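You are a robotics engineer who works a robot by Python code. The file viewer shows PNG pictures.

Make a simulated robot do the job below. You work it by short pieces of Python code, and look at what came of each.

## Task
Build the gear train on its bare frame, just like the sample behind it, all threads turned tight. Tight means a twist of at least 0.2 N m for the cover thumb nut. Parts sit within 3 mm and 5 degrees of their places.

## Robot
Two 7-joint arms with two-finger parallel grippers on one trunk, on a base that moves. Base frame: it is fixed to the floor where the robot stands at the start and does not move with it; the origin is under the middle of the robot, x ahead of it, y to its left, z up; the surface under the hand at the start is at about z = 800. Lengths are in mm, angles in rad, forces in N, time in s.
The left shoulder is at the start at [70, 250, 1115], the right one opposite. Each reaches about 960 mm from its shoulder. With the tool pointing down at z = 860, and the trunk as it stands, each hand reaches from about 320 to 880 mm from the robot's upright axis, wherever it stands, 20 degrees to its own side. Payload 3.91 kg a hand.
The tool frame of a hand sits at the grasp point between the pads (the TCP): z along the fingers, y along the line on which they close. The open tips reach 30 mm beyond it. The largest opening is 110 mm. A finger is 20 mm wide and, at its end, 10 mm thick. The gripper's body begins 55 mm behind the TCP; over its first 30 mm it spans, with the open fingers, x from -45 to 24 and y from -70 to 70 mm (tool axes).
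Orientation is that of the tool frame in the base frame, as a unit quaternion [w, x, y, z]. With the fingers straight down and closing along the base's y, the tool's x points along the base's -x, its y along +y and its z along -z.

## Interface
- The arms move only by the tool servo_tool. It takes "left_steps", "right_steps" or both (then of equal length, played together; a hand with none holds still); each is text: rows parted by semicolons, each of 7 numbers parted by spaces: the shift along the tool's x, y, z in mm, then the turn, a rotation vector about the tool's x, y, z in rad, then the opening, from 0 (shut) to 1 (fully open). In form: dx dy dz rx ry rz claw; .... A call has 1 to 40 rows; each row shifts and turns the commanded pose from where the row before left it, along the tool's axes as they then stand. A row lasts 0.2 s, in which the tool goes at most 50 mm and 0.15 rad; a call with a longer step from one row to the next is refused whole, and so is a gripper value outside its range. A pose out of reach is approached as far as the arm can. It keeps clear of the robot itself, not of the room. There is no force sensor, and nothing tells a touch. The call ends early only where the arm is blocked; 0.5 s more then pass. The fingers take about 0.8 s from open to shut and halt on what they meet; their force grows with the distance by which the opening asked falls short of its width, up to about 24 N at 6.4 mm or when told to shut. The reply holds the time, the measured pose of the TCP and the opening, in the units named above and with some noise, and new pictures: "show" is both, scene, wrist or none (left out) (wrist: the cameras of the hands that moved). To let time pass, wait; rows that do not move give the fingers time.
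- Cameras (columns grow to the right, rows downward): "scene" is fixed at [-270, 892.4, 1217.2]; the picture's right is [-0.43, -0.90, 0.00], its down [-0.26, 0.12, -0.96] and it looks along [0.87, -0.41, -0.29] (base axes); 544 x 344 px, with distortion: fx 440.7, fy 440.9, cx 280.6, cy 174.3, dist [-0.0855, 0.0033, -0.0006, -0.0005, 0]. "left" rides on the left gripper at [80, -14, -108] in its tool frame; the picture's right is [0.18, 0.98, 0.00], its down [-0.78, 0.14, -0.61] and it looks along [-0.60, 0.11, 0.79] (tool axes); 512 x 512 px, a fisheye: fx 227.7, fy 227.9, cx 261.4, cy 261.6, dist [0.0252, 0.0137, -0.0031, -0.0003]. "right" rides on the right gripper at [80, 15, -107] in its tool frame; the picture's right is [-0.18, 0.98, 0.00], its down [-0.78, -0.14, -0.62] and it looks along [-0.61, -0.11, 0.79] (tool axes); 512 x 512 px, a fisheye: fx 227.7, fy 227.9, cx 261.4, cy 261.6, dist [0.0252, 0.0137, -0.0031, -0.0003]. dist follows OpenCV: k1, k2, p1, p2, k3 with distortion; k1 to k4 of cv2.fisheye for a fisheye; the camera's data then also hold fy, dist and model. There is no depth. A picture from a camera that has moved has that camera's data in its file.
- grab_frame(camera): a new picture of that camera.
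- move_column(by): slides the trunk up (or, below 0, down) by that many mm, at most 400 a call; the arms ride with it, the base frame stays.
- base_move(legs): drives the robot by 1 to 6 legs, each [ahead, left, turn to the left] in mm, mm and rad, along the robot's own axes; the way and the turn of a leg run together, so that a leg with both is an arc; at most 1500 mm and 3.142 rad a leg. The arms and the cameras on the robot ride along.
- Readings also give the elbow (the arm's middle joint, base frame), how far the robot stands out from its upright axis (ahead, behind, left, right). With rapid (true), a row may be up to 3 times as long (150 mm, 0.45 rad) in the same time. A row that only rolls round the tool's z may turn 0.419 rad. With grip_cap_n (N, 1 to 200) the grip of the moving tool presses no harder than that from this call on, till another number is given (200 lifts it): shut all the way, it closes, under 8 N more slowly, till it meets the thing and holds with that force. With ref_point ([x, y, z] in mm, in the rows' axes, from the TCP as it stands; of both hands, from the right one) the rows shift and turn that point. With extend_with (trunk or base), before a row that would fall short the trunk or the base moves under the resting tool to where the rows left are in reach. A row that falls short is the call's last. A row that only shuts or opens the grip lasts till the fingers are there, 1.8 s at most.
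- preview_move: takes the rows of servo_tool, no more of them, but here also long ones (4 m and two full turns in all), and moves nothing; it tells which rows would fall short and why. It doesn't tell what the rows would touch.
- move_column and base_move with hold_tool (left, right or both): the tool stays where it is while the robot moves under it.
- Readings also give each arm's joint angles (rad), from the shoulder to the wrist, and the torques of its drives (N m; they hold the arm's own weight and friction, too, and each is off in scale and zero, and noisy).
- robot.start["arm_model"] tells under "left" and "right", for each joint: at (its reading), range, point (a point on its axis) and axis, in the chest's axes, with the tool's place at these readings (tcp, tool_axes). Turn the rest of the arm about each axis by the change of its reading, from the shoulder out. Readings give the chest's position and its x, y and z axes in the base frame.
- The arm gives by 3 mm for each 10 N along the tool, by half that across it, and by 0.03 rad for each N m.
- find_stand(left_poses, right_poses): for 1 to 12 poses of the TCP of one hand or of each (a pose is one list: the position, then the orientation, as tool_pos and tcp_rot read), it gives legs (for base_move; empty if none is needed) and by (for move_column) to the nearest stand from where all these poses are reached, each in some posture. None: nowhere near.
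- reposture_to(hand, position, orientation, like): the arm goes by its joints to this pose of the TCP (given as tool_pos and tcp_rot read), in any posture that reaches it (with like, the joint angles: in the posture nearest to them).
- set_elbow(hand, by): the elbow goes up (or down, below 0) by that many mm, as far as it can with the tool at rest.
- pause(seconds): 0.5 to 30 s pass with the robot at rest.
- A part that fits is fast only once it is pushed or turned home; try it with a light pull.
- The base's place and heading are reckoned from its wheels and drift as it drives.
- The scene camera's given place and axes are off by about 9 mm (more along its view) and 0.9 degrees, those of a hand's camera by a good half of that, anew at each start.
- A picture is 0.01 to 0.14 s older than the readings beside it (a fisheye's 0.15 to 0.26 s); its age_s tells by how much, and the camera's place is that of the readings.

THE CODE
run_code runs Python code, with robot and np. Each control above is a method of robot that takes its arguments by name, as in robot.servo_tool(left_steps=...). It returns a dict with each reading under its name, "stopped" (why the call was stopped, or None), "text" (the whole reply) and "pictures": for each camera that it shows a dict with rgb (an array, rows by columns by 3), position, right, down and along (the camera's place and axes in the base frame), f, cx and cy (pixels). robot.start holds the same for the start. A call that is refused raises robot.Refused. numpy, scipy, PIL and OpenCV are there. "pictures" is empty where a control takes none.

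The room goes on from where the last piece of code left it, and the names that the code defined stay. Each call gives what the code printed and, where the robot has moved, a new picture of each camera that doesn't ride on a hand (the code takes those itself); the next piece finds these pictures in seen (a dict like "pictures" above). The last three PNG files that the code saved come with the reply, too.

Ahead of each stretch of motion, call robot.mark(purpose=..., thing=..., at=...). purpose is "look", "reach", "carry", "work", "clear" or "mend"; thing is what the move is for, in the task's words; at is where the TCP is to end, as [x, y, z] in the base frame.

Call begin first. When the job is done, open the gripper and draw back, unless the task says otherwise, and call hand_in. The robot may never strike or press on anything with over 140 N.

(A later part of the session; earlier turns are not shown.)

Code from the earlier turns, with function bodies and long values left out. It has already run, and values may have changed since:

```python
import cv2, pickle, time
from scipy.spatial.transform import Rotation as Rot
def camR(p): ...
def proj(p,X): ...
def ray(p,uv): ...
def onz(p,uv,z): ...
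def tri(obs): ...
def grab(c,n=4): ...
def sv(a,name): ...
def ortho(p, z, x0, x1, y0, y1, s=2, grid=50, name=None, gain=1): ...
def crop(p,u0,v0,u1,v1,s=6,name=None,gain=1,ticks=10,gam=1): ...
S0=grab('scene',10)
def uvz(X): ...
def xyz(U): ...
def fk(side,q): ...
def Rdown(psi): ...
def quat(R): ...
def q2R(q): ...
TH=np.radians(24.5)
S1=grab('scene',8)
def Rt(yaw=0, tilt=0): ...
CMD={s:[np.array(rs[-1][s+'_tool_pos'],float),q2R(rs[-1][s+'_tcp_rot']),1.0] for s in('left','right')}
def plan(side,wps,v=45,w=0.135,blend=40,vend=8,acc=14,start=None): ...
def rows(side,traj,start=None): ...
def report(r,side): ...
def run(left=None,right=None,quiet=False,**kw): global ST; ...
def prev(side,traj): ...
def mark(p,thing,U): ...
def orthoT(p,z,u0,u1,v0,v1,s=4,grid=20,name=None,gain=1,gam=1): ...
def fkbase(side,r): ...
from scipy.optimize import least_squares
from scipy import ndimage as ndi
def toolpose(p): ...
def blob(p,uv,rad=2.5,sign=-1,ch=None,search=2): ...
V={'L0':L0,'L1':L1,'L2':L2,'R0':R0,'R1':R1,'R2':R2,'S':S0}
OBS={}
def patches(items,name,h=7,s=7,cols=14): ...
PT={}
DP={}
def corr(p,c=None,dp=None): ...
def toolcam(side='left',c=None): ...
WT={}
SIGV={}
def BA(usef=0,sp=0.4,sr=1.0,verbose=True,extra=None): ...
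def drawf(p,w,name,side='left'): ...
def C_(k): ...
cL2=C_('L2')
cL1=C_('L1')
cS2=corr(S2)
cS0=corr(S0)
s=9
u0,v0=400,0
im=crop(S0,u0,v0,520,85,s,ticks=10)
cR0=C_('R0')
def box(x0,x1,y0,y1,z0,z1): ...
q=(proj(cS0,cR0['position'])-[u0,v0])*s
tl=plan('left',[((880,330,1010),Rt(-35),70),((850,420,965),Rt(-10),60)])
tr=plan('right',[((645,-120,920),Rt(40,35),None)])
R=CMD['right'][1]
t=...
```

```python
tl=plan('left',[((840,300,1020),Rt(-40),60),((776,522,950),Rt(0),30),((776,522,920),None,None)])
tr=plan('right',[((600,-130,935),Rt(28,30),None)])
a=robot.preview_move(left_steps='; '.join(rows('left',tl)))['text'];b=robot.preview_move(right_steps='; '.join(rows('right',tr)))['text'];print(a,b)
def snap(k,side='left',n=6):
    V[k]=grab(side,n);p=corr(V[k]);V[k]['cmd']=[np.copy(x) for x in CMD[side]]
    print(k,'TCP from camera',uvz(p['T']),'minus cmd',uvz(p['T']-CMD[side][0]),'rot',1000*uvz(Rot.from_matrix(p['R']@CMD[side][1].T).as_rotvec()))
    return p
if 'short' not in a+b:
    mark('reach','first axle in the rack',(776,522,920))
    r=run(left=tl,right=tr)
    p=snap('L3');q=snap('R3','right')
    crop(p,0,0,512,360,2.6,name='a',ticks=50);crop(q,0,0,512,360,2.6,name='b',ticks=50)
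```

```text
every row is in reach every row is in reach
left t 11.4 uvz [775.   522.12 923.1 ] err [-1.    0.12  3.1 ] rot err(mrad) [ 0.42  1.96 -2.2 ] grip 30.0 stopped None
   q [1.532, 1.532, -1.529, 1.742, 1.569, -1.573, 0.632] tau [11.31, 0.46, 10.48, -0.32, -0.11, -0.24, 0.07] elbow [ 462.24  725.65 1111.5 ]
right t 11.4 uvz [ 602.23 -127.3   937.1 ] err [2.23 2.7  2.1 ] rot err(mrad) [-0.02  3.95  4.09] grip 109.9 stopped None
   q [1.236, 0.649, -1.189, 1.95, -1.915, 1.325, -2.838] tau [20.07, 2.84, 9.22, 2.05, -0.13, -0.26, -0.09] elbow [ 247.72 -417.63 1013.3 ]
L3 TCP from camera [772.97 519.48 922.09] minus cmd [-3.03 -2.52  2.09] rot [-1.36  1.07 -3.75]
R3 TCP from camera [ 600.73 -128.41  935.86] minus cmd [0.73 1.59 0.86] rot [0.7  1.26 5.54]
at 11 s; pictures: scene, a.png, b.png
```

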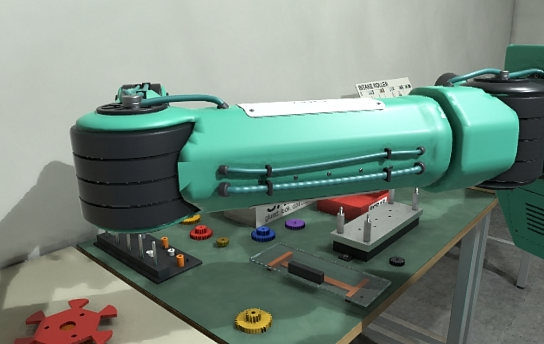

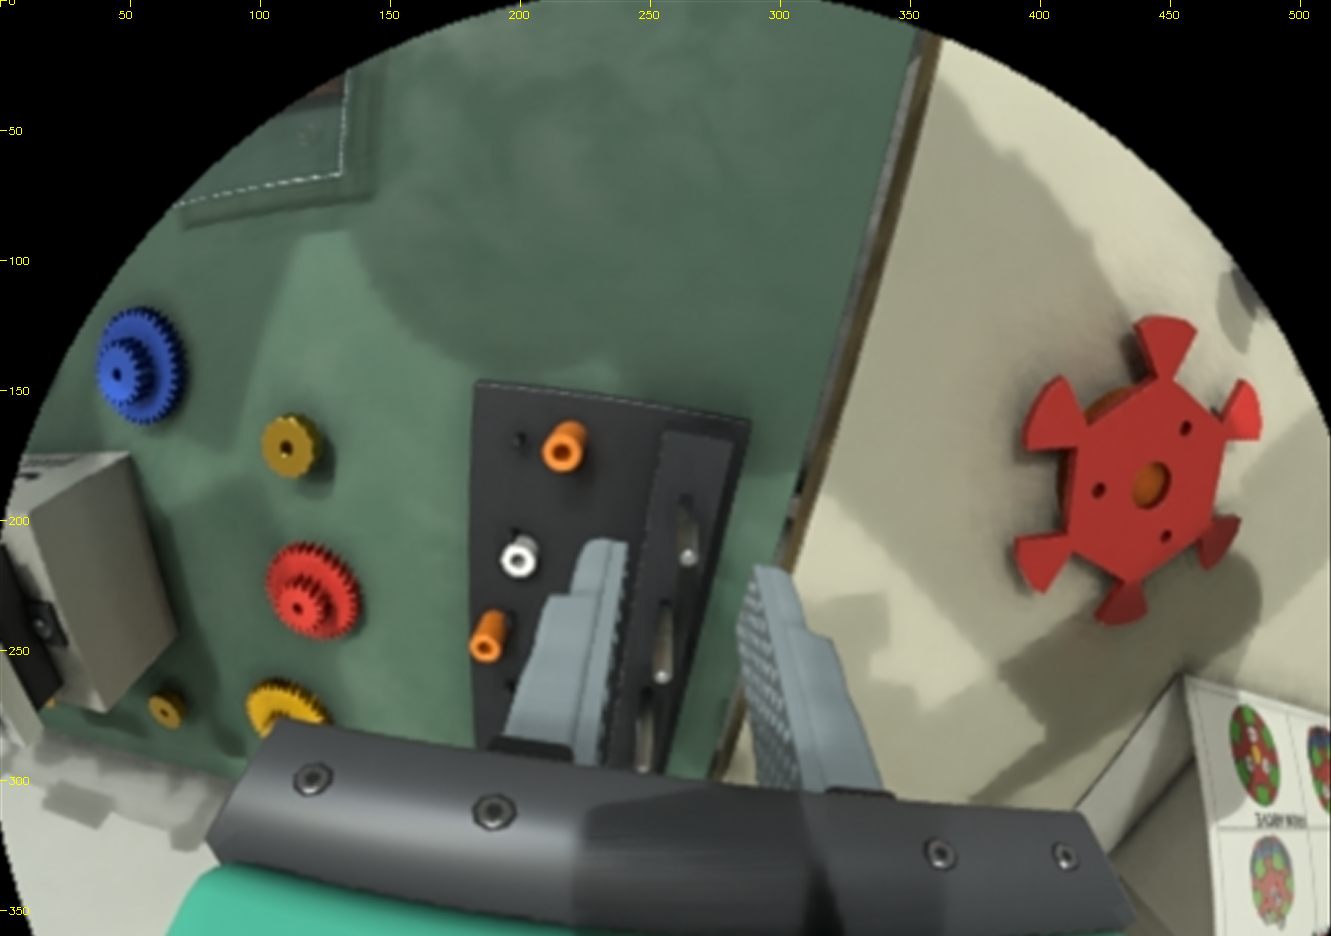

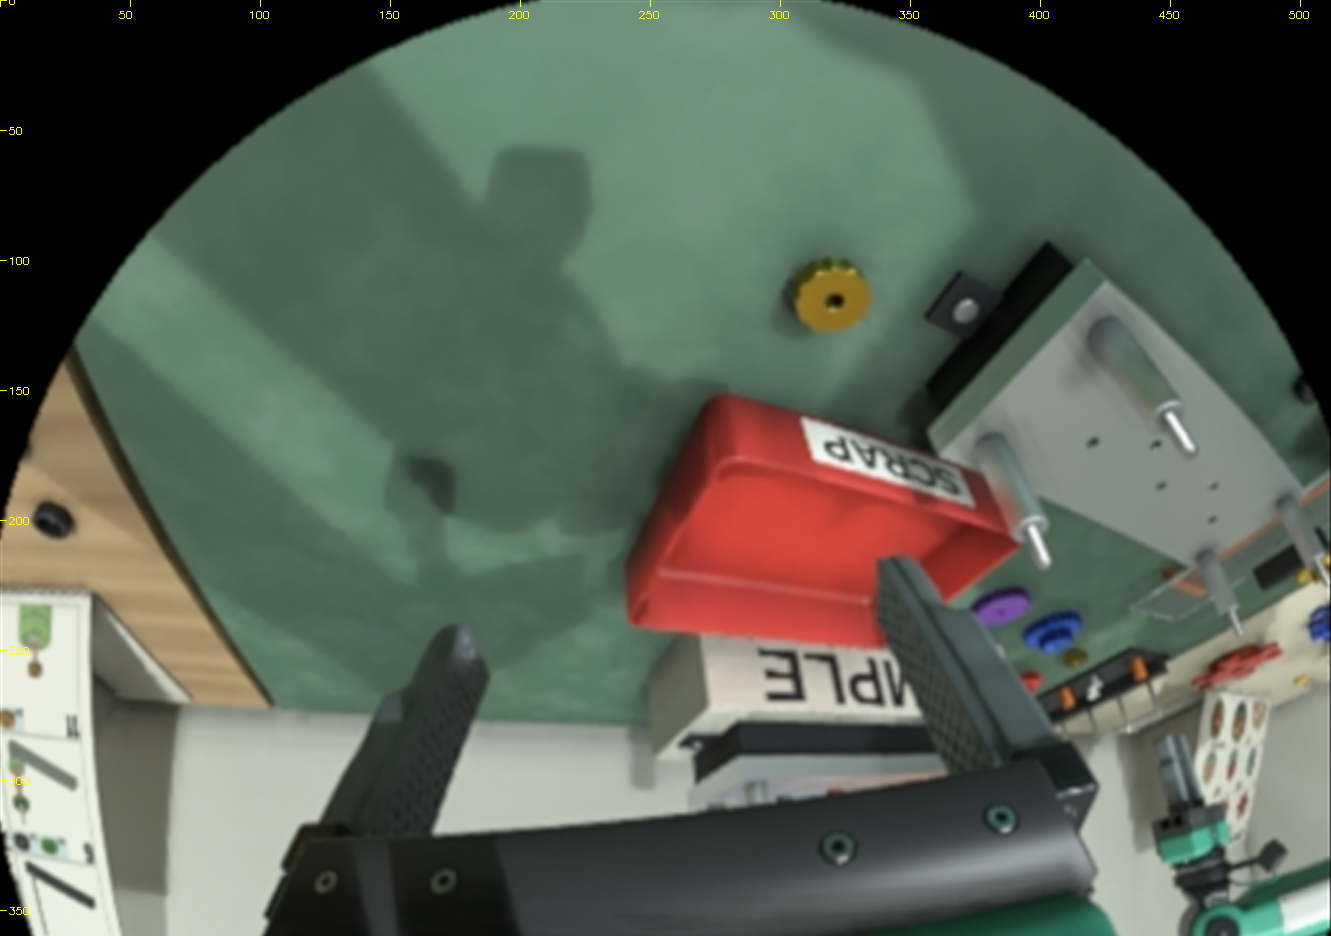

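```python
def add(k,d,search=2,show='a',h=7):
    it=[]
    for n,a in d.items():
        uv=a[:2] if a is not None and a[0] is not None else proj(C_(k),PT[n])
        rad=a[2] if a is not None and len(a)>2 else 2.5;sg=a[3] if a is not None and len(a)>3 else -1
        OBS[k,n]=blob(V[k],uv,rad,sg,search=search) if rad else np.array(uv,float);it.append((k+' '+n,V[k],OBS[k,n]))
    return it
it=add('L3',dict(blu=(45,144),nut2=(110,172),red=(114.5,234),nut3=(63.5,274,2),or1=(216,174,3),or2=(186,249,2.6),wh1=(199,215.5,2.8),ax1=(264.7,214.3,3,1),ax2=(254.5,260.3,2.7,1)),search=1)
it+=add('R3',dict(nut1=(321.5,115.5,3.5),h5=(420.5,170),h3=(446.7,186.7,2),h2=(467,187,2),h1=(466.3,200,2)),search=1)
it+=add('L1',dict(ax1=(333.5,190,1.8,1),ax2=(335,213,1.8,1),ax3=(336.5,234,1.8,1),ax5=(338,268.5,1.8,1)),search=1)
it+=add('S',dict(ax1=(153.2,241.8,0),ax2=(139.4,234.8,0),ax3=(127,228.7,0),ax4=(115.4,222.7,0),ax5=(104.3,217,0)))
for k in [('L1','ax1'),('L1','ax2'),('L1','ax3'),('L1','ax5'),('S','ax1'),('S','ax2'),('S','ax3'),('S','ax4'),('S','ax5')]: WT[k]=0.45
patches(it,'a')
BA(usef=1/0.7,sp=1.0,sr=2)
crop(V['L3'],170,140,330,310,8,name='b',gain=1.5)
```

```text
cost 22.2 n 130
left [-9.21  0.29  7.92 -5.15 -3.94 -0.97] +- [0.56 0.56 0.68 2.74 2.72 2.37]
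right [ 1.32  2.79  5.31 -1.99  7.65 -3.01] scene [14.67 -2.38 -7.91  4.67  1.08  5.42] odo [ 0.83  2.07 -0.86]
L0 [-0.19  0.61 -0.15  0.62 -0.71 -0.09] {}
L1 [ 0.67  2.13 -1.52 -0.8   2.46 -1.41] {}
L2 [-0.01 -0.82 -0.08 -0.2  -0.74  0.21] {}
R0 [ 0.24 -0.48 -0.6  -0.6   0.   -0.31] {}
R1 [-0.19  2.83 -1.24 -1.24  0.05  1.57] {}
R2 [-0.49 -1.08 -0.14 -0.16  0.76  0.37] {}
L3 [-0.17  0.24  1.07 -0.64  0.11  0.31] {}
R3 [ 0.38  0.32  0.78  0.33 -0.02  0.18] {}
S  {}
fing  [[-0.1, -0.0], [0.2, 0.2], [-0.5, -0.4]]
ax1 [777.15 522.25 865.49] [1.04 1.05 1.68]
ax2 [822.24 521.89 865.36] [1.25 1.11 1.69]
ax3 [865.81 521.85 864.93] [1.65 1.24 1.81]
ax5 [955.84 521.69 865.38] [2.12 1.38 1.96]
blk [460.73 195.12 808.07] [0.97 1.02 1.7 ]
blu [739.66 272.99 818.61] [0.79 0.82 1.3 ]
h1 [555.88 179.74 837.71] [0.84 0.9  1.36]
h2 [539.53 145.64 837.6 ] [0.87 0.94 1.39]
h3 [556.07 110.02 837.8 ] [0.88 0.94 1.41]
h4 [540.56  77.29 838.02] [0.93 0.98 1.46]
h5 [555.55  44.32 837.94] [0.94 1.   1.47]
nut1 [560.76 -74.02 812.1 ] [1.11 1.15 1.62]
nut2 [774.85 359.79 812.8 ] [0.86 0.85 1.33]
nut3 [945.24 224.03 812.44] [1.1  0.97 1.47]
or1 [764.5  476.63 824.37] [0.94 0.94 1.49]
or2 [852.1  449.5  824.25] [1.27 0.96 1.57]
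pur [723.6  182.46 808.23] [0.84 0.89 1.45]
red [848.85 356.21 818.55] [1.25 0.92 1.53]
sFL [867.29 215.85 968.03] [0.85 0.8  1.13]
sFR [865.9   -1.42 967.61] [0.97 1.06 1.14]
sNL [805.58 216.12 967.65] [0.82 0.78 1.12]
sNR [803.69  -1.03 967.86] [1.45 1.28 1.67]
wh1 [813.49 461.2  815.44] [1.5  0.97 2.49]
yel2 [540.63 510.47 817.96] [1.05 1.1  1.49]
at 11 s; pictures: a.png, b.png
```

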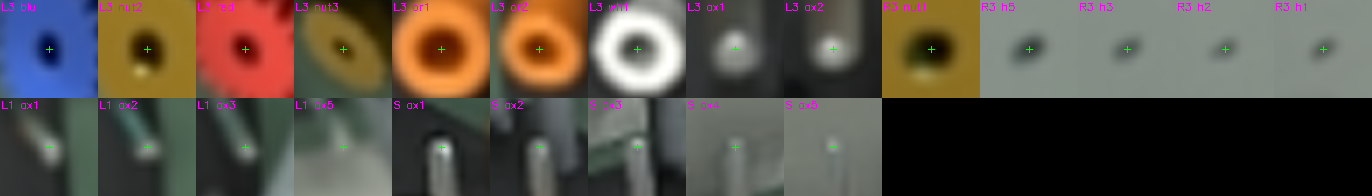

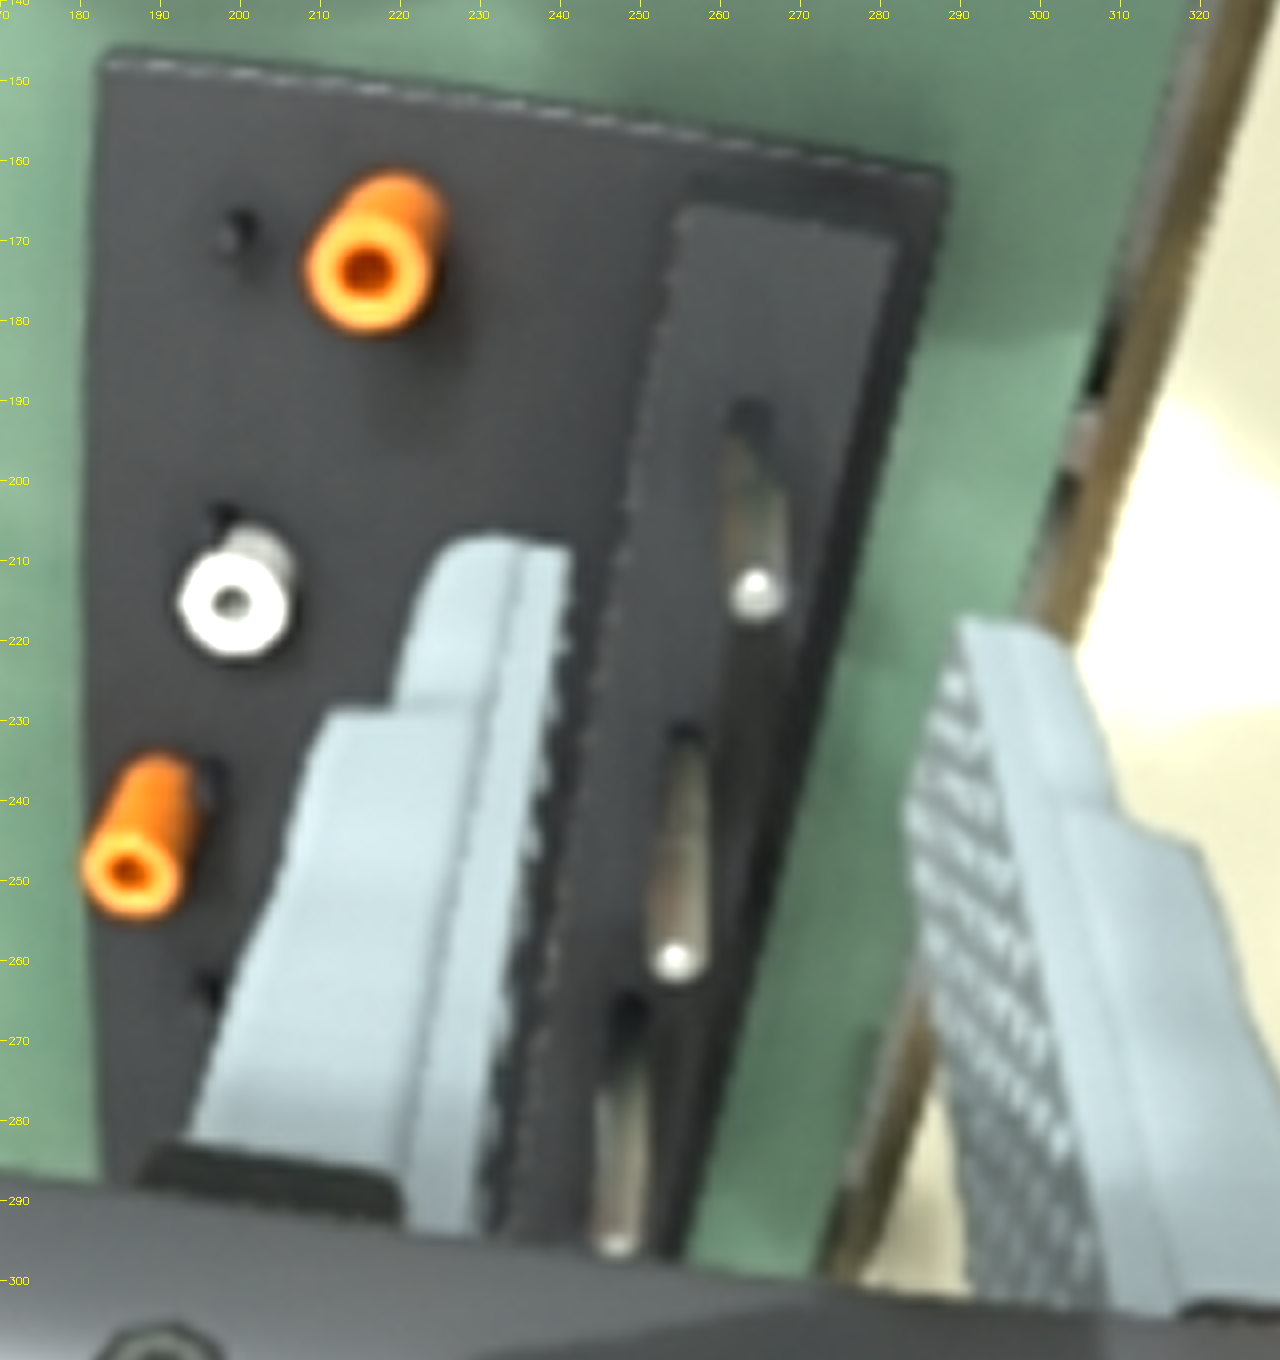

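```python
def rebase(p,side='left',k=1.0,rot=1.0):
    CMD[side][0]=CMD[side][0]+k*(p['T']-CMD[side][0])
    CMD[side][1]=Rot.from_rotvec(rot*Rot.from_matrix(p['R']@CMD[side][1].T).as_rotvec()).as_matrix()@CMD[side][1]
rebase(C_('L3'))
mark('reach','first axle in the rack',(777.2,522.2,880))
r=run(left=plan('left',[((777.2,522.2,903),Rt(),22),((777.2,522.2,880),None,18)],v=20))
p=snap('L4')
def over(p,pts,u0,v0,u1,v1,s,name,gain=1,gam=1):
    im=crop(p,u0,v0,u1,v1,s,gain=gain,gam=gam)
    for X in pts:
        X=np.asarray(X,float)
        for q in proj(p,X.reshape(-1,3)):
            c=((q-[u0,v0])*s).round().astype(int)
            if X.ndim==1: cv2.drawMarker(im,tuple(int(x) for x in c),(0,255,0),0,9,1)
            else: cv2.circle(im,tuple(int(x) for x in c),1,(255,0,0),-1)
    if name: sv(im,name)
    return im
over(p,[PT[n] for n in PT],170,140,330,310,8,'a',1.5);
```

```text
left t 12.7 uvz [778.94 522.09 878.4 ] err [ 1.74 -0.11 -1.6 ] rot err(mrad) [ 3.06 -4.76  8.  ] grip 17.7 stopped None
   q [1.459, 1.522, -1.564, 1.723, 1.543, -1.463, 0.637] tau [10.92, 1.68, 10.37, 0.25, -0.18, -0.25, 0.1] elbow [ 464.85  722.92 1110.  ]
L4 TCP from camera [778.14 520.7  877.49] minus cmd [ 0.94 -1.5  -2.51] rot [-0.34 -3.7   7.26]
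at 13 s; pictures: scene, a.png
```

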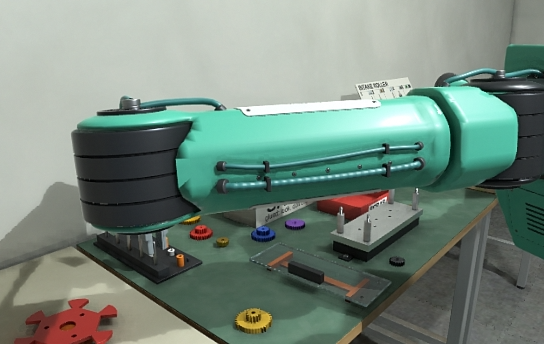

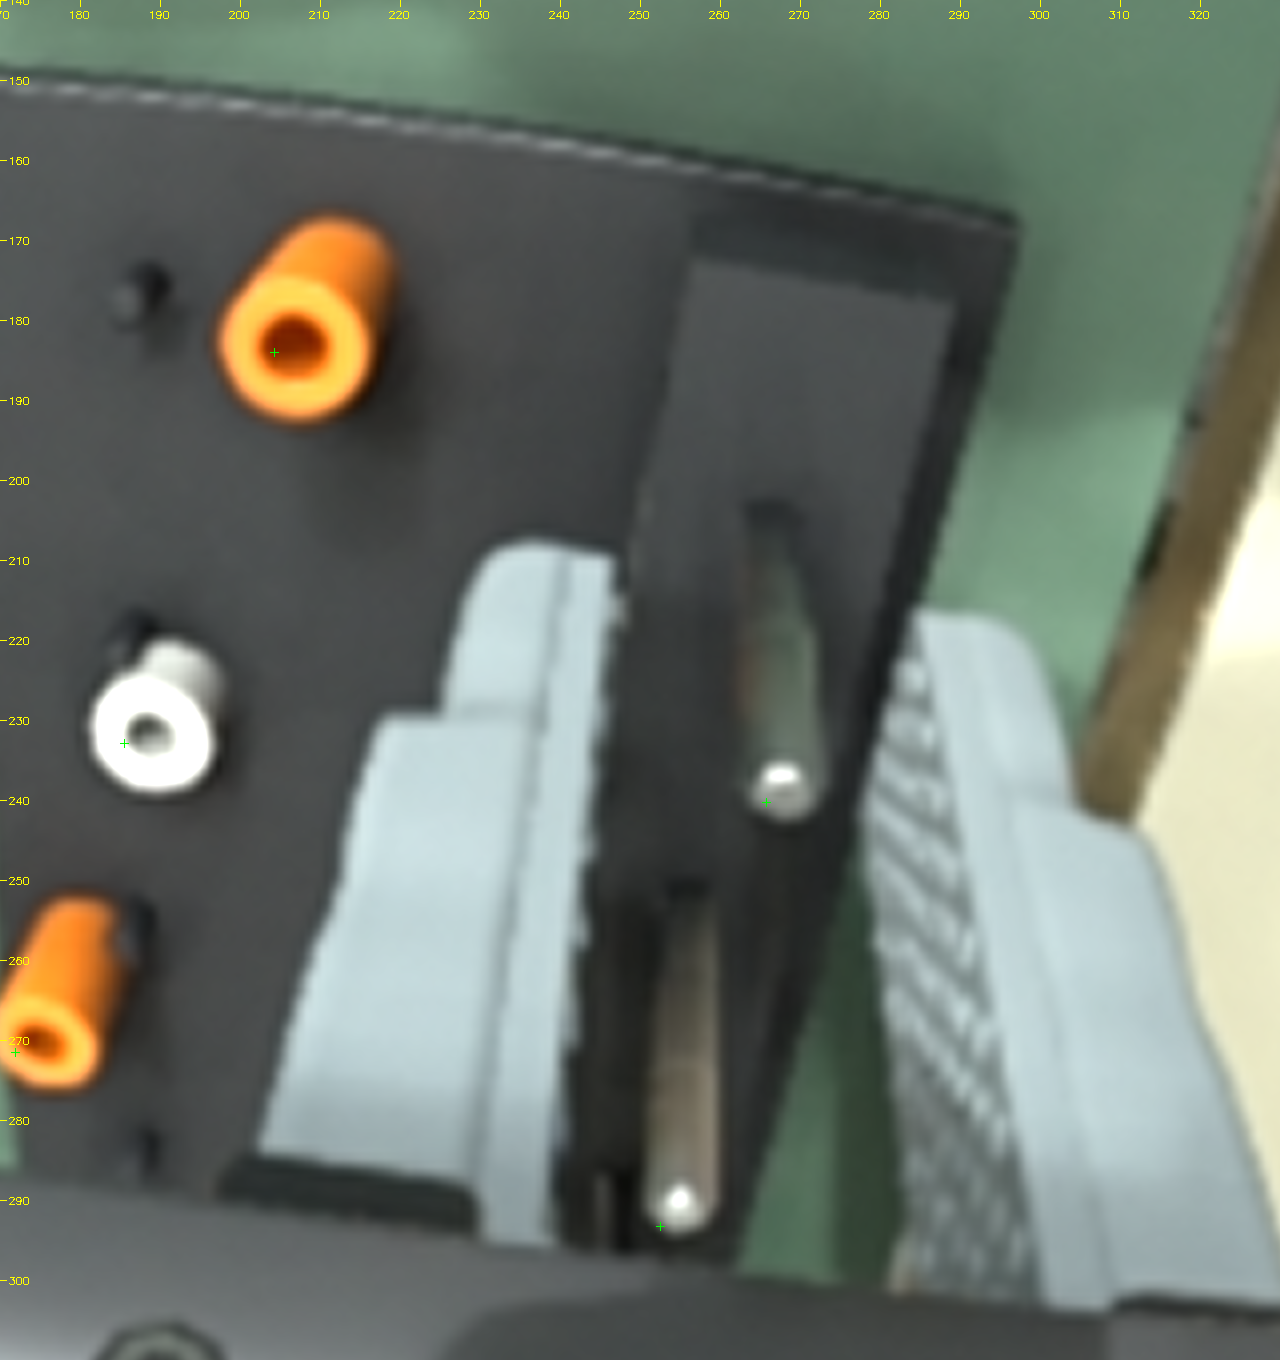

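```python
F4=dict(or1=(206.8,183.2,4),or2=(175,270.3,3),wh1=(188.7,231.7,3.2),ax1=(267.8,238.3,3.6,1),ax2=(255,291,3.2,1))
it=add('L4',F4,search=1)
r=robot.pause(seconds=0.5);report(r,'left')
p=snap('L4b');it+=add('L4b',F4,search=1)
for n in F4: print(n,OBS['L4',n],OBS['L4b',n])
crop(p,0,0,512,360,2.6,name='b',ticks=50)
```

```text
left t 13.2 uvz [778.94 522.09 878.4 ] err [ 1.74 -0.11 -1.6 ] rot err(mrad) [ 3.06 -4.76  8.  ] grip 17.7 stopped None
   q [1.459, 1.522, -1.564, 1.723, 1.543, -1.463, 0.635] tau [11.16, 1.93, 10.28, -0.08, -0.1, -0.14, 0.05] elbow [ 464.85  722.92 1110.  ]
L4b TCP from camera [778.1  520.66 877.46] minus cmd [ 0.9  -1.54 -2.54] rot [-0.19 -3.23  6.67]
or1 [206.6  183.04] [207.08 183.87]
or2 [174.91 270.18] [174.58 270.57]
wh1 [188.52 231.61] [188.42 232.3 ]
ax1 [267.63 237.23] [268.18 238.93]
ax2 [254.97 290.42] [254.97 291.57]
at 13 s; pictures: scene, b.png
```

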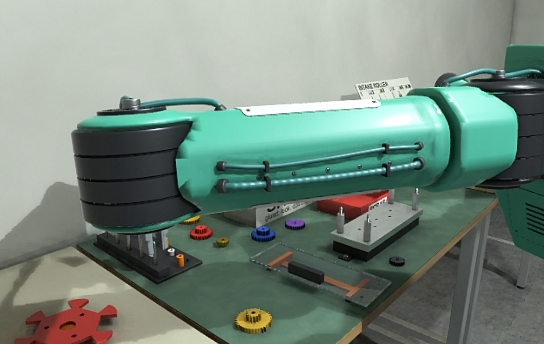

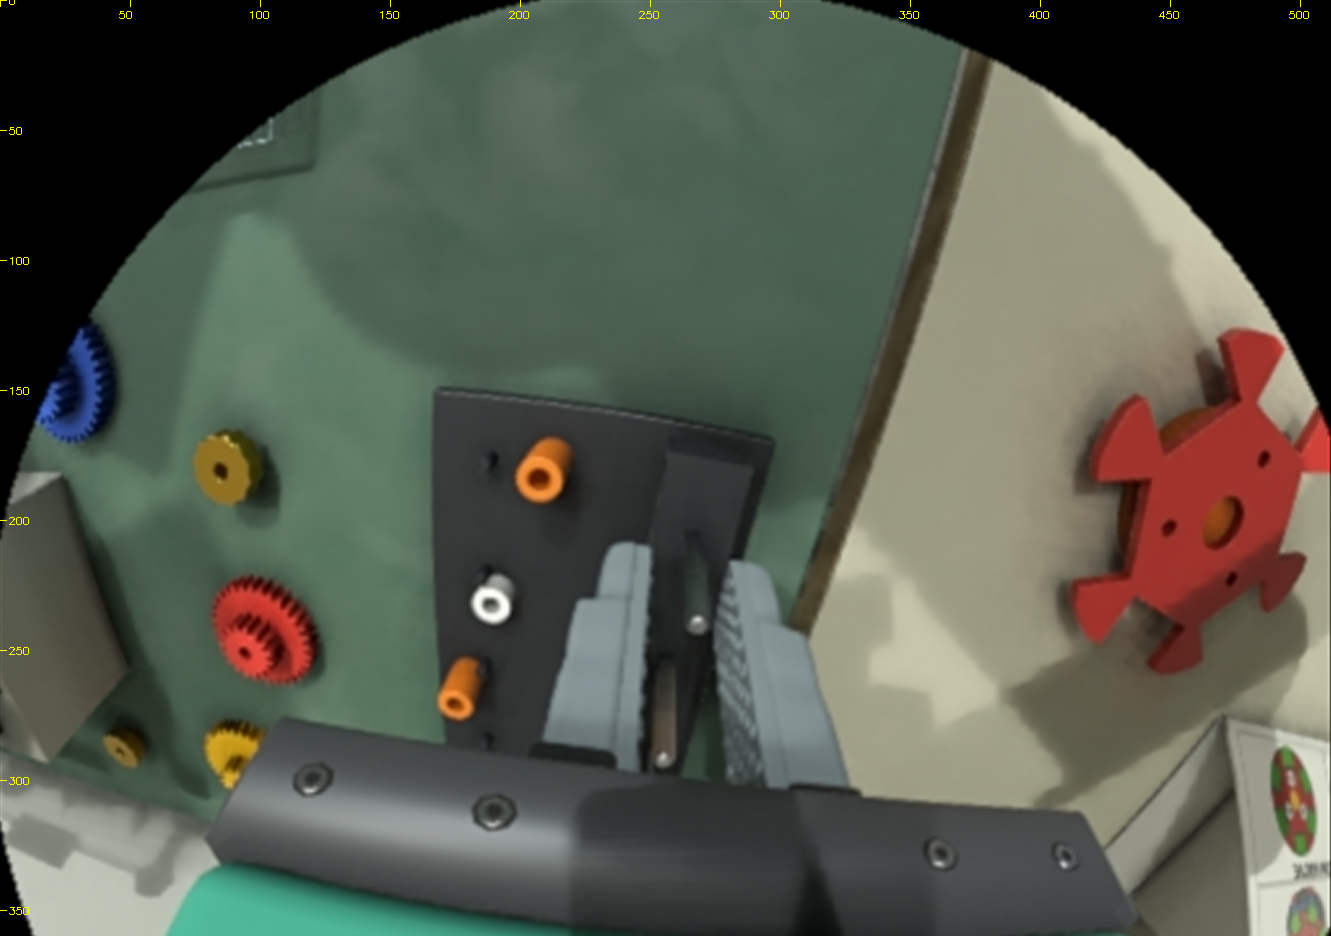

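```python
for n in F4: OBS.pop(('L4',n))
it=add('L4b',dict(nut2=(85,181,3),red=(94,250.7),nut3=(46,288.5,2),st1=(486,176.5,3),st2=(449.7,202.7,3),st3=(473.5,222.7,2.5)),search=1)
it+=add('L3',dict(st1=(456,164.7,3),st2=(422.7,188.3,3),st3=(448.3,206,2.5)),search=1)
it+=add('L1',dict(st1=(418,125,2),st2=(405,147,2),st3=(426,149,1.8)),search=1)
patches(it,'a')
SIGV['L3']=1.5
BA(usef=1/0.7,sp=1.0,sr=2,verbose=1)
p=C_('L4b');print('axle in tool',p['R'].T@(PT['ax1']-p['T']),'TCP',uvz(p['T']))
```

```text
cost 28.4 n 155
left [-9.05  0.31  7.84 -5.36 -4.33 -0.33] +- [0.55 0.55 0.68 2.65 2.62 2.28]
right [ 1.92  2.77  5.37 -1.25  7.29 -2.76] scene [12.8  -0.54 -8.4   3.77  1.04  5.22] odo [ 0.83  1.95 -0.55]
L0 [-0.36  0.82 -0.43  0.48 -0.55  0.09] {}
L1 [ 0.09  3.25 -2.06 -2.32  1.73 -0.73] {'ax1': [0.2, 0.6]}
L2 [ 0.25 -0.58 -0.33 -0.24 -0.94  0.48] {}
R0 [ 0.41 -0.67 -0.47 -0.65 -0.17 -0.65] {}
R1 [-0.02  2.98 -1.25 -1.16 -0.31  1.44] {}
R2 [-0.66 -1.05 -0.2  -0.26  0.79  0.56] {}
L3 [-0.47  1.13  0.84  1.02  0.83  0.91] {}
R3 [ 0.3   0.26  0.64  0.15 -0.09  0.33] {}
L4b [ 0.12 -0.6   1.65 -0.74  0.07 -0.82] {}
S  {}
fing  [[-0.1, 0.1], [0.1, 0.2], [-0.5, -0.5]]
ax1 [777.73 523.36 864.04] [0.94 0.97 1.53]
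ax2 [823.01 523.04 864.16] [1.11 1.01 1.47]
ax3 [866.3  522.95 863.72] [1.57 1.17 1.73]
ax5 [956.54 522.79 864.15] [2.03 1.31 1.88]
blk [460.39 195.4  807.05] [0.95 1.   1.66]
blu [739.87 273.44 817.46] [0.76 0.78 1.27]
h1 [555.72 180.   836.82] [0.82 0.88 1.32]
h2 [539.32 145.83 836.74] [0.86 0.91 1.36]
h3 [555.88 110.14 836.96] [0.87 0.91 1.38]
h4 [540.33  77.36 837.2 ] [0.93 0.96 1.43]
h5 [555.34  44.32 837.15] [0.94 0.98 1.43]
nut1 [560.52 -74.23 811.29] [1.11 1.13 1.57]
nut2 [775.33 360.42 811.51] [0.79 0.78 1.26]
nut3 [945.87 224.29 811.34] [1.06 0.9  1.4 ]
or1 [764.83 477.55 823.09] [0.84 0.85 1.4 ]
or2 [852.81 450.4  822.95] [1.17 0.86 1.45]
pur [723.78 182.66 807.23] [0.82 0.85 1.41]
red [849.44 356.83 817.37] [1.16 0.84 1.42]
sFL [867.67 216.22 967.34] [0.82 0.76 1.11]
sFR [866.18  -1.5  967.2 ] [0.97 1.04 1.13]
sNL [805.8  216.47 967.02] [0.79 0.74 1.11]
sNR [803.83  -1.06 967.42] [1.45 1.26 1.67]
st1 [690.47 724.54 814.53] [1.4  2.25 2.41]
st2 [731.91 692.63 813.8 ] [1.15 2.31 2.57]
st3 [739.87 745.82 813.25] [1.29 2.78 2.59]
wh1 [814.25 462.11 813.78] [1.29 0.86 1.97]
yel2 [540.49 511.46 816.69] [0.96 1.03 1.39]
axle in tool [ 0.25  3.3  15.06] TCP [777.96 520.07 879.1 ]
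at 13 s; pictures: a.png
```

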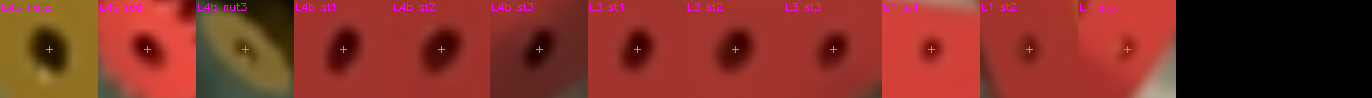

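```python
def rel(d,side='left'): return uvz(CMD[side][0])+np.array(d,float)
def still(t,n=2): return t+[t[-1]]*n
def pnp(k,names=None,sp=1.0,sr=2.0,pts=None,verbose=True):
    pts=pts or PT
    ns=[n for kk,n in OBS if kk==k and n in pts and (names is None or n in names)]
    X=np.array([pts[n] for n in ns]);U=np.array([OBS[k,n] for n in ns]);w=np.array([WT.get((k,n),0.25) for n in ns])[:,None]
    f=lambda d: np.r_[((proj(corr(V[k],dp=d),X)-U)/w).ravel(),d[:3]/sp,d[3:]/sr]
    s=least_squares(f,np.zeros(6),loss='soft_l1',f_scale=2);DP[k]=s.x;p=C_(k)
    if verbose: print(k,'pnp TCP',uvz(p['T']),'minus cmd',uvz(p['T']-V[k]['cmd'][0]),'tilt',1000*uvz(Rot.from_matrix(p['R']@V[k]['cmd'][1].T).as_rotvec()),'res',{n:np.round(e,1).tolist() for n,e in zip(ns,proj(p,X)-U)})
    return p
def track(k,spec,search=3):
    """find mapped features near their predicted places"""
    p=corr(V[k]);it=[]
    for n,(rmm,sg) in spec.items():
        uv=proj(p,PT[n]);rad=rmm*228/np.linalg.norm(PT[n]-p['position'])
        if not(8<uv[0]<504 and 8<uv[1]<300): continue
        OBS[k,n]=blob(V[k],uv,max(rad,1.8),sg,search=search);it.append((k+' '+n,V[k],OBS[k,n]))
    return it
RK=dict(or1=(3,-1),or2=(3,-1),wh1=(2.7,-1),nut2=(3,-1),red=(3,-1),st1=(3.5,-1),st2=(3.5,-1),st3=(3.5,-1),ax1=(2.3,1),ax2=(2.3,1))
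r=run(left=still(plan('left',[(rel([0.2,3.2,0]),None,13)],v=5)))
snap('L5');patches(track('L5',RK),'a');p=pnp('L5');print('axle in tool',p['R'].T@(PT['ax1']-p['T']))
```

```text
left t 13.9 uvz [777.65 525.53 879.  ] err [ 0.25  0.13 -1.  ] rot err(mrad) [ 1.11 -4.33  8.  ] grip 13.1 stopped None
   q [1.459, 1.525, -1.562, 1.719, 1.546, -1.464, 0.627] tau [10.84, 1.86, 10.28, 0.22, -0.17, -0.16, 0.1] elbow [ 463.03  723.53 1109.7 ]
L5 TCP from camera [778.5  524.   879.63] minus cmd [ 1.1  -1.4  -0.37] rot [ 0.99 -2.67  6.83]
L5 pnp TCP [778.05 523.61 879.67] minus cmd [ 0.65 -1.79 -0.33] tilt [-1.48 -1.21  5.49] res {'or1': [-0.0, -0.0], 'or2': [-0.1, 0.0], 'wh1': [-0.2, 0.0], 'nut2': [-0.1, -0.1], 'red': [-0.0, -0.0], 'st1': [0.0, 0.1], 'st2': [-0.1, 0.2], 'st3': [0.1, -0.2], 'ax1': [-0.2, 0.4], 'ax2': [2.9, -0.9]}
axle in tool [ 0.34 -0.23 15.63]
at 14 s; pictures: scene, a.png
```

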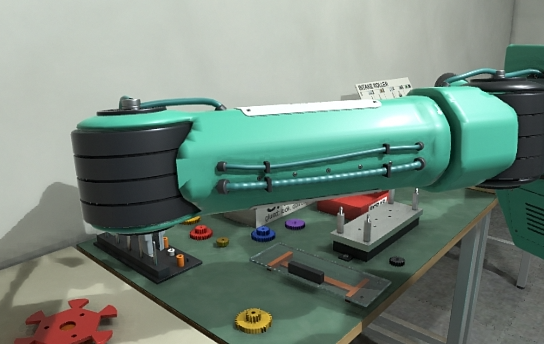

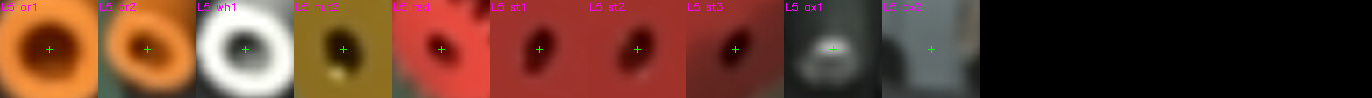

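```python
OBS.pop(('L5','ax2'))
def grip(w,side='left',**kw):
    return run(**{side:[(CMD[side][0],CMD[side][1],w/110)]},**kw)
def safe(side,traj):
    t=robot.preview_move(**{side+'_steps':'; '.join(rows(side,traj[:40]))})['text']
    if 'every row is in reach' not in t: raise Exception(t)
    return traj
mark('reach','first axle in the rack',rel([0,0,0]))
r=grip(0)
mark('carry','first axle to its hole in the frame',(556,180,930))
tl=plan('left',[(rel([0,0,25]),None,None,15),(rel([-20,-20,115]),Rt(),None),((556,185,1000),None,None),((556,180,930),None,None,30)],blend=30)
r=run(left=safe('left',still(tl)))
p=snap('L6');q=snap('R6','right')
crop(p,0,0,512,360,2.6,name='a',ticks=50);over(p,[PT[n] for n in PT],200,150,330,290,8,'b');crop(q,380,110,512,290,6,name='c')
```

```text
left t 14.5 uvz [777.51 525.7  879.4 ] err [ 0.11  0.3  -0.6 ] rot err(mrad) [-2.38 -1.53  5.61] grip 4.9 stopped None
   q [1.459, 1.525, -1.562, 1.717, 1.548, -1.466, 0.625] tau [11.58, 3.08, 10.36, -0.34, -0.12, -0.15, 0.05] elbow [ 460.78  723.9  1109.4 ]
left t 18.9 uvz [561.1 182.  929.7] err [ 5.1  2.  -0.3] rot err(mrad) [-2.38 -1.53  5.61] grip 4.9 stopped None
   q [1.595, 0.916, -1.583, 2.306, 1.58, -1.567, 1.822] tau [17.81, 0.09, 8.48, 0.11, -0.07, -0.1, 0.02] elbow [ 627.41  546.96 1122.9 ]
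L6 TCP from camera [559.57 180.17 927.1 ] minus cmd [ 3.57  0.17 -2.9 ] rot [ 0.4  -2.42  5.52]
R6 TCP from camera [ 601.67 -128.29  937.27] minus cmd [1.67 1.71 2.27] rot [2.9  2.02 5.6 ]
at 19 s; pictures: scene, a.png, b.png, c.png
```

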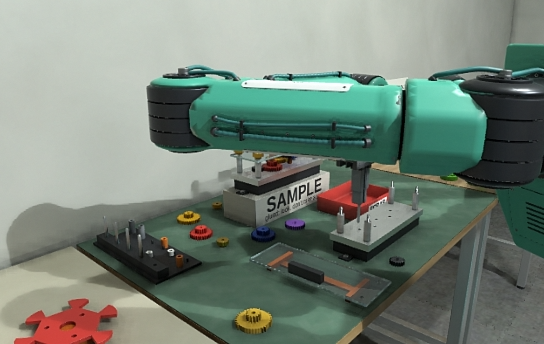

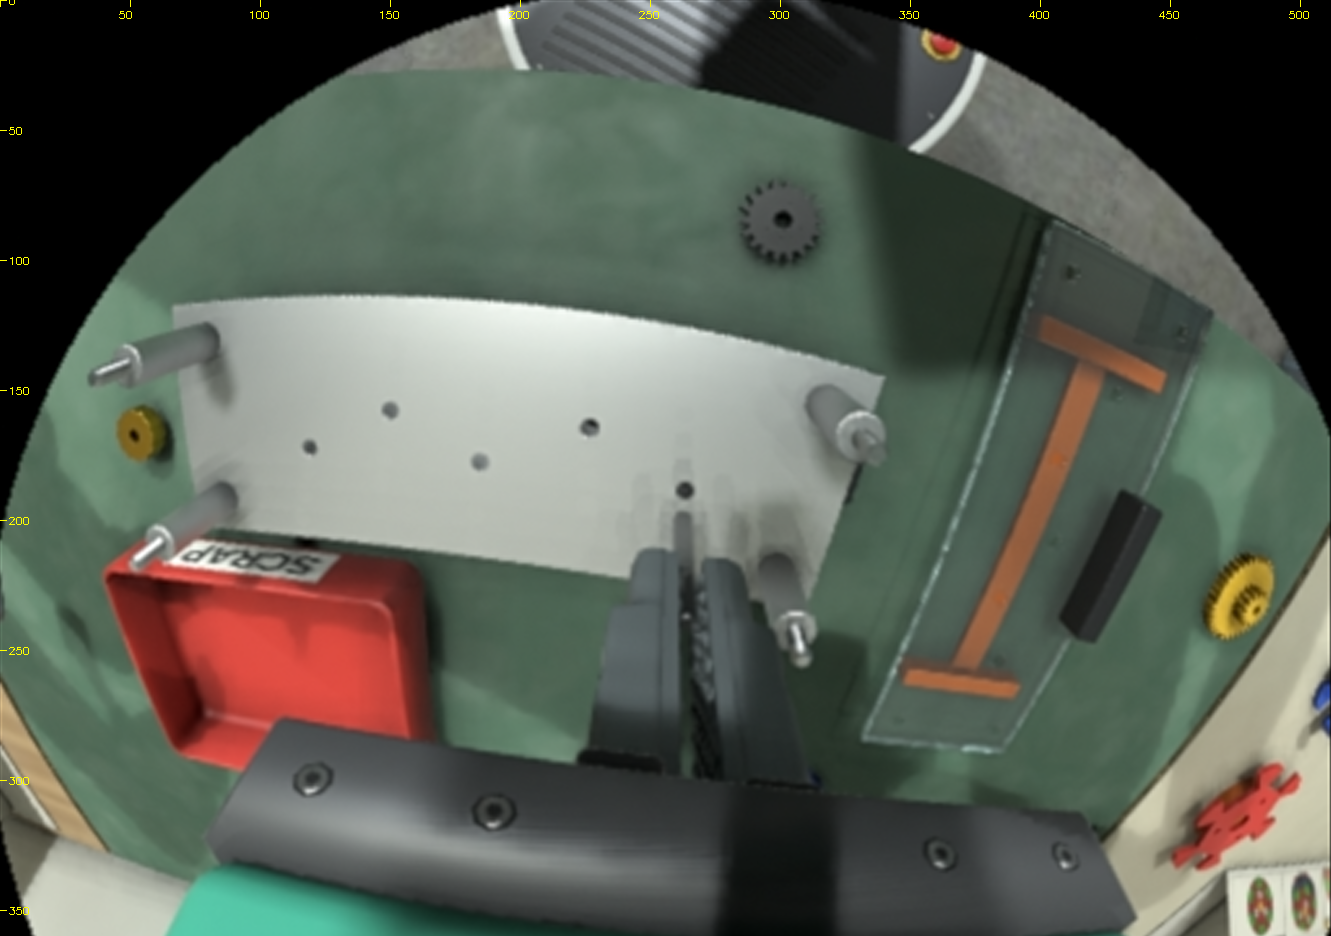

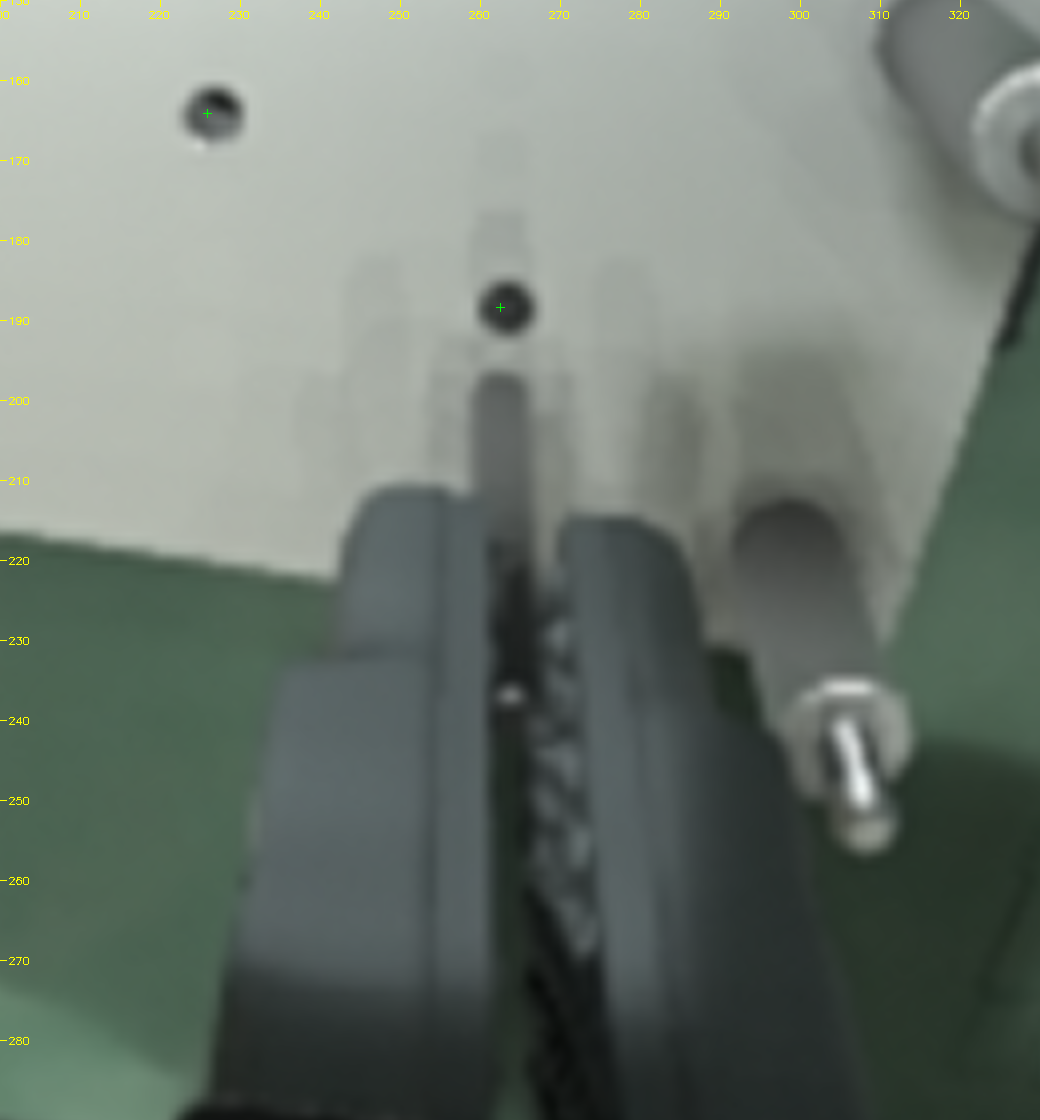

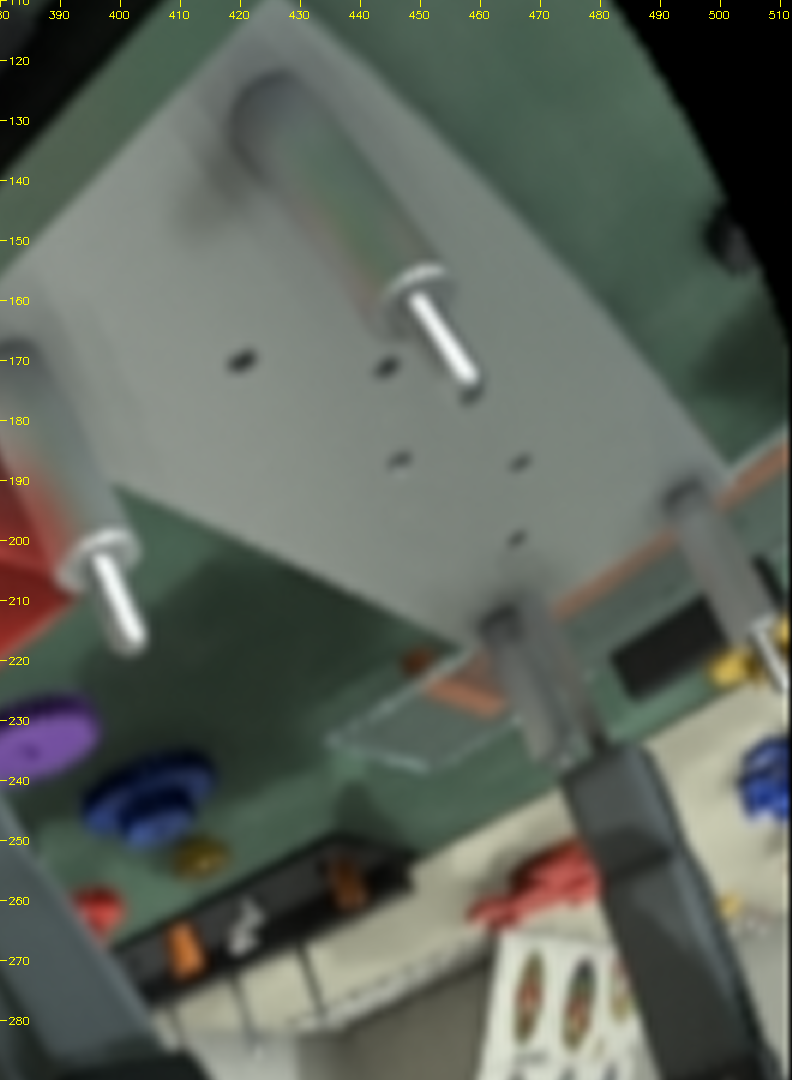

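```python
def ringfit(p,X,r,sign=1,w=1.3,ch=None,n=48,arc=None,it=3,fixr=False,R=None):
    """centre of a level circle near X. sign=+1: brighter outside. returns centre, radius, rms"""
    g=p['rgb'].mean(2) if ch is None else p['rgb']@np.array(ch,float)
    X=np.array(X,float);R=np.eye(3) if R is None else R
    a=np.linspace(0,2*np.pi,n,endpoint=False) if arc is None else np.radians(np.linspace(*arc,n))+TH
    D=np.c_[np.cos(a),np.sin(a),0*a];D3=D@R.T
    for k in range(it):
        rr=r+np.arange(-w-0.6,w+0.6,0.05)
        uv=proj(p,X+D3[:,None,:]*rr[None,:,None])
        pr=ndi.map_coordinates(g,[uv[...,1],uv[...,0]],order=3,mode='nearest')
        d=ndi.gaussian_filter1d(pr,4,axis=1,order=1);d=(np.abs(d) if sign==0 else d*sign)[:,12:-12]
        j=d.argmax(1);e=rr[12:-12][j];wt=np.sqrt(np.clip(d.max(1),0,None));wt=np.minimum(wt/(np.median(wt)+1e-9),1)*((j>0)&(j<d.shape[1]-1))
        s=least_squares(lambda x:np.r_[wt*(D[:,:2]@x[:2]+r+x[2]-e),(100 if fixr else 0.01)*x[2]],np.zeros(3),loss='cauchy',f_scale=0.2)
        X=X+R@np.r_[s.x[:2],0];r=r+s.x[2]
    return X,r,float(np.sqrt(np.mean(s.fun**2)))
def trackr(k,spec,search=3):
    p=corr(V[k]);it=[]
    for n,(rmm,sg) in spec.items():
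        uv=proj(p,PT[n]);rad=rmm*228/np.linalg.norm(PT[n]-p['position'])
        if not(8<uv[0]<504 and 8<uv[1]<300): continue
        uv=blob(V[k],uv,max(rad,1.8),-sg,search=search)
        X,rr,e=ringfit(p,onz(p,uv,PT[n][2]),rmm,sg);OBS[k,n]=proj(p,X);it.append(('%s %.1f %.2f'%(n,rr,e),V[k],OBS[k,n]))
    return it
HS={n:(3,1) for n in['h1','h2','h3','h4','h5']}
it=trackr('L6',dict(HS,blk=(3,1),nut1=(3,1)))+add('L6',dict(yel2=(483,234,2)),search=1)
it+=add('R6',dict(nut1=(321.5,115.5,3.5),h5=(420.5,170),h4=(444.5,171),h3=(446.7,186.7,2),h2=(467,187,2),h1=(466.3,200,2)),search=1)
for k in['L4b','L5','L3']: it+=trackr(k,dict(or1=(3,1),nut2=(3,1)))
patches(it,'a',s=10,cols=10)
BA(usef=1/0.7,sp=1.0,sr=2,verbose=1)
V['S6']=grab('scene',8);S6=V.pop('S6');crop(S6,330,170,400,245,14,name='b')
tc=toolcam();p=C_('L6')
for z in(66,68,70,72,74,76): print(z,proj(tc,np.array([[3.3,0,z],[0.3,-3,z],[0.3,3,z]])).round(1).tolist())
crop(p,245,178,285,222,24,name='c',ticks=5)
```

```text
cost 32.1 n 201
left [-9.    0.32  7.76 -5.38 -4.28  0.13] +- [0.53 0.48 0.67 2.11 2.39 1.96]
right [ 2.21  3.09  5.57 -0.83  7.23 -2.61] scene [13.31  0.08 -7.97  4.01  1.57  4.66] odo [ 0.84  2.29 -0.75]
L0 [-0.38  0.94 -0.52  0.55 -0.46  0.14] {}
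L1 [ 0.17  3.63 -2.23 -2.38  1.55 -0.73] {}
L2 [ 0.22 -0.46 -0.43 -0.26 -1.06  0.35] {}
R0 [ 0.43 -0.76 -0.31 -0.42 -0.17 -0.75] {}
R1 [ 0.11  3.06 -1.09 -0.87 -0.26  1.07] {}
R2 [-0.52 -0.72 -0.02  0.1   0.78  0.44] {}
L3 [-0.45  1.36  0.85  1.68  0.76  1.32] {}
R3 [ 0.4   0.54  0.9   0.45 -0.    0.21] {}
L4b [ 0.11 -0.37  1.72  0.27  0.06 -0.44] {}
L5 [-0.18 -0.39  0.15 -1.16  0.26 -0.97] {}
L6 [ 0.21 -0.2   0.03 -0.3  -0.24  0.42] {}
R6 [-0.28 -0.43 -0.64 -0.88 -0.26  0.17] {}
S  {}
fing  [[-0.0, 0.2], [0.1, 0.2], [-0.5, -0.5]]
ax1 [777.82 523.58 863.96] [0.84 0.82 1.36]
ax2 [823.11 523.25 864.25] [1.   0.86 1.3 ]
ax3 [866.46 523.14 863.77] [1.49 1.04 1.58]
ax5 [956.69 522.94 864.17] [1.94 1.18 1.74]
blk [460.44 195.8  806.95] [0.75 0.75 1.31]
blu [739.98 273.71 817.41] [0.65 0.65 1.06]
h1 [555.84 180.34 836.86] [0.66 0.68 1.05]
h2 [539.47 146.25 836.76] [0.69 0.7  1.07]
h3 [555.9  110.51 836.88] [0.7  0.7  1.08]
h4 [540.34  77.76 837.07] [0.74 0.74 1.1 ]
h5 [555.38  44.73 837.09] [0.76 0.76 1.12]
nut1 [560.51 -73.85 811.33] [0.91 0.89 1.27]
nut2 [775.58 360.66 811.48] [0.68 0.65 1.06]
nut3 [946.   224.45 811.22] [0.94 0.78 1.21]
or1 [765.18 477.84 823.13] [0.73 0.68 1.22]
or2 [852.94 450.61 822.98] [1.06 0.7  1.27]
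pur [723.87 182.94 807.18] [0.71 0.7  1.2 ]
red [849.54 357.05 817.34] [1.06 0.71 1.24]
sFL [867.75 216.43 967.27] [0.75 0.67 1.  ]
sFR [866.13  -1.26 967.2 ] [0.86 0.89 1.03]
sNL [805.89 216.7  966.98] [0.73 0.65 0.99]
sNR [803.77  -0.79 967.43] [1.37 1.12 1.59]
st1 [690.6  724.13 815.33] [1.25 1.97 2.02]
st2 [731.85 692.16 814.78] [1.   2.05 2.18]
st3 [739.96 745.28 814.18] [1.13 2.47 2.17]
wh1 [814.46 462.33 813.65] [1.17 0.7  1.74]
yel2 [540.81 511.78 816.84] [0.79 0.85 1.13]
66 [[262.9, 200.0], [258.4, 202.8], [265.9, 204.0]]
68 [[262.8, 199.0], [258.4, 201.8], [265.9, 203.0]]
70 [[262.8, 198.0], [258.4, 200.8], [265.8, 202.0]]
72 [[262.8, 197.1], [258.4, 199.8], [265.8, 201.1]]
74 [[262.8, 196.1], [258.5, 198.9], [265.7, 200.1]]
76 [[262.7, 195.2], [258.5, 198.0], [265.7, 199.2]]
at 19 s; pictures: a.png, b.png, c.png
```

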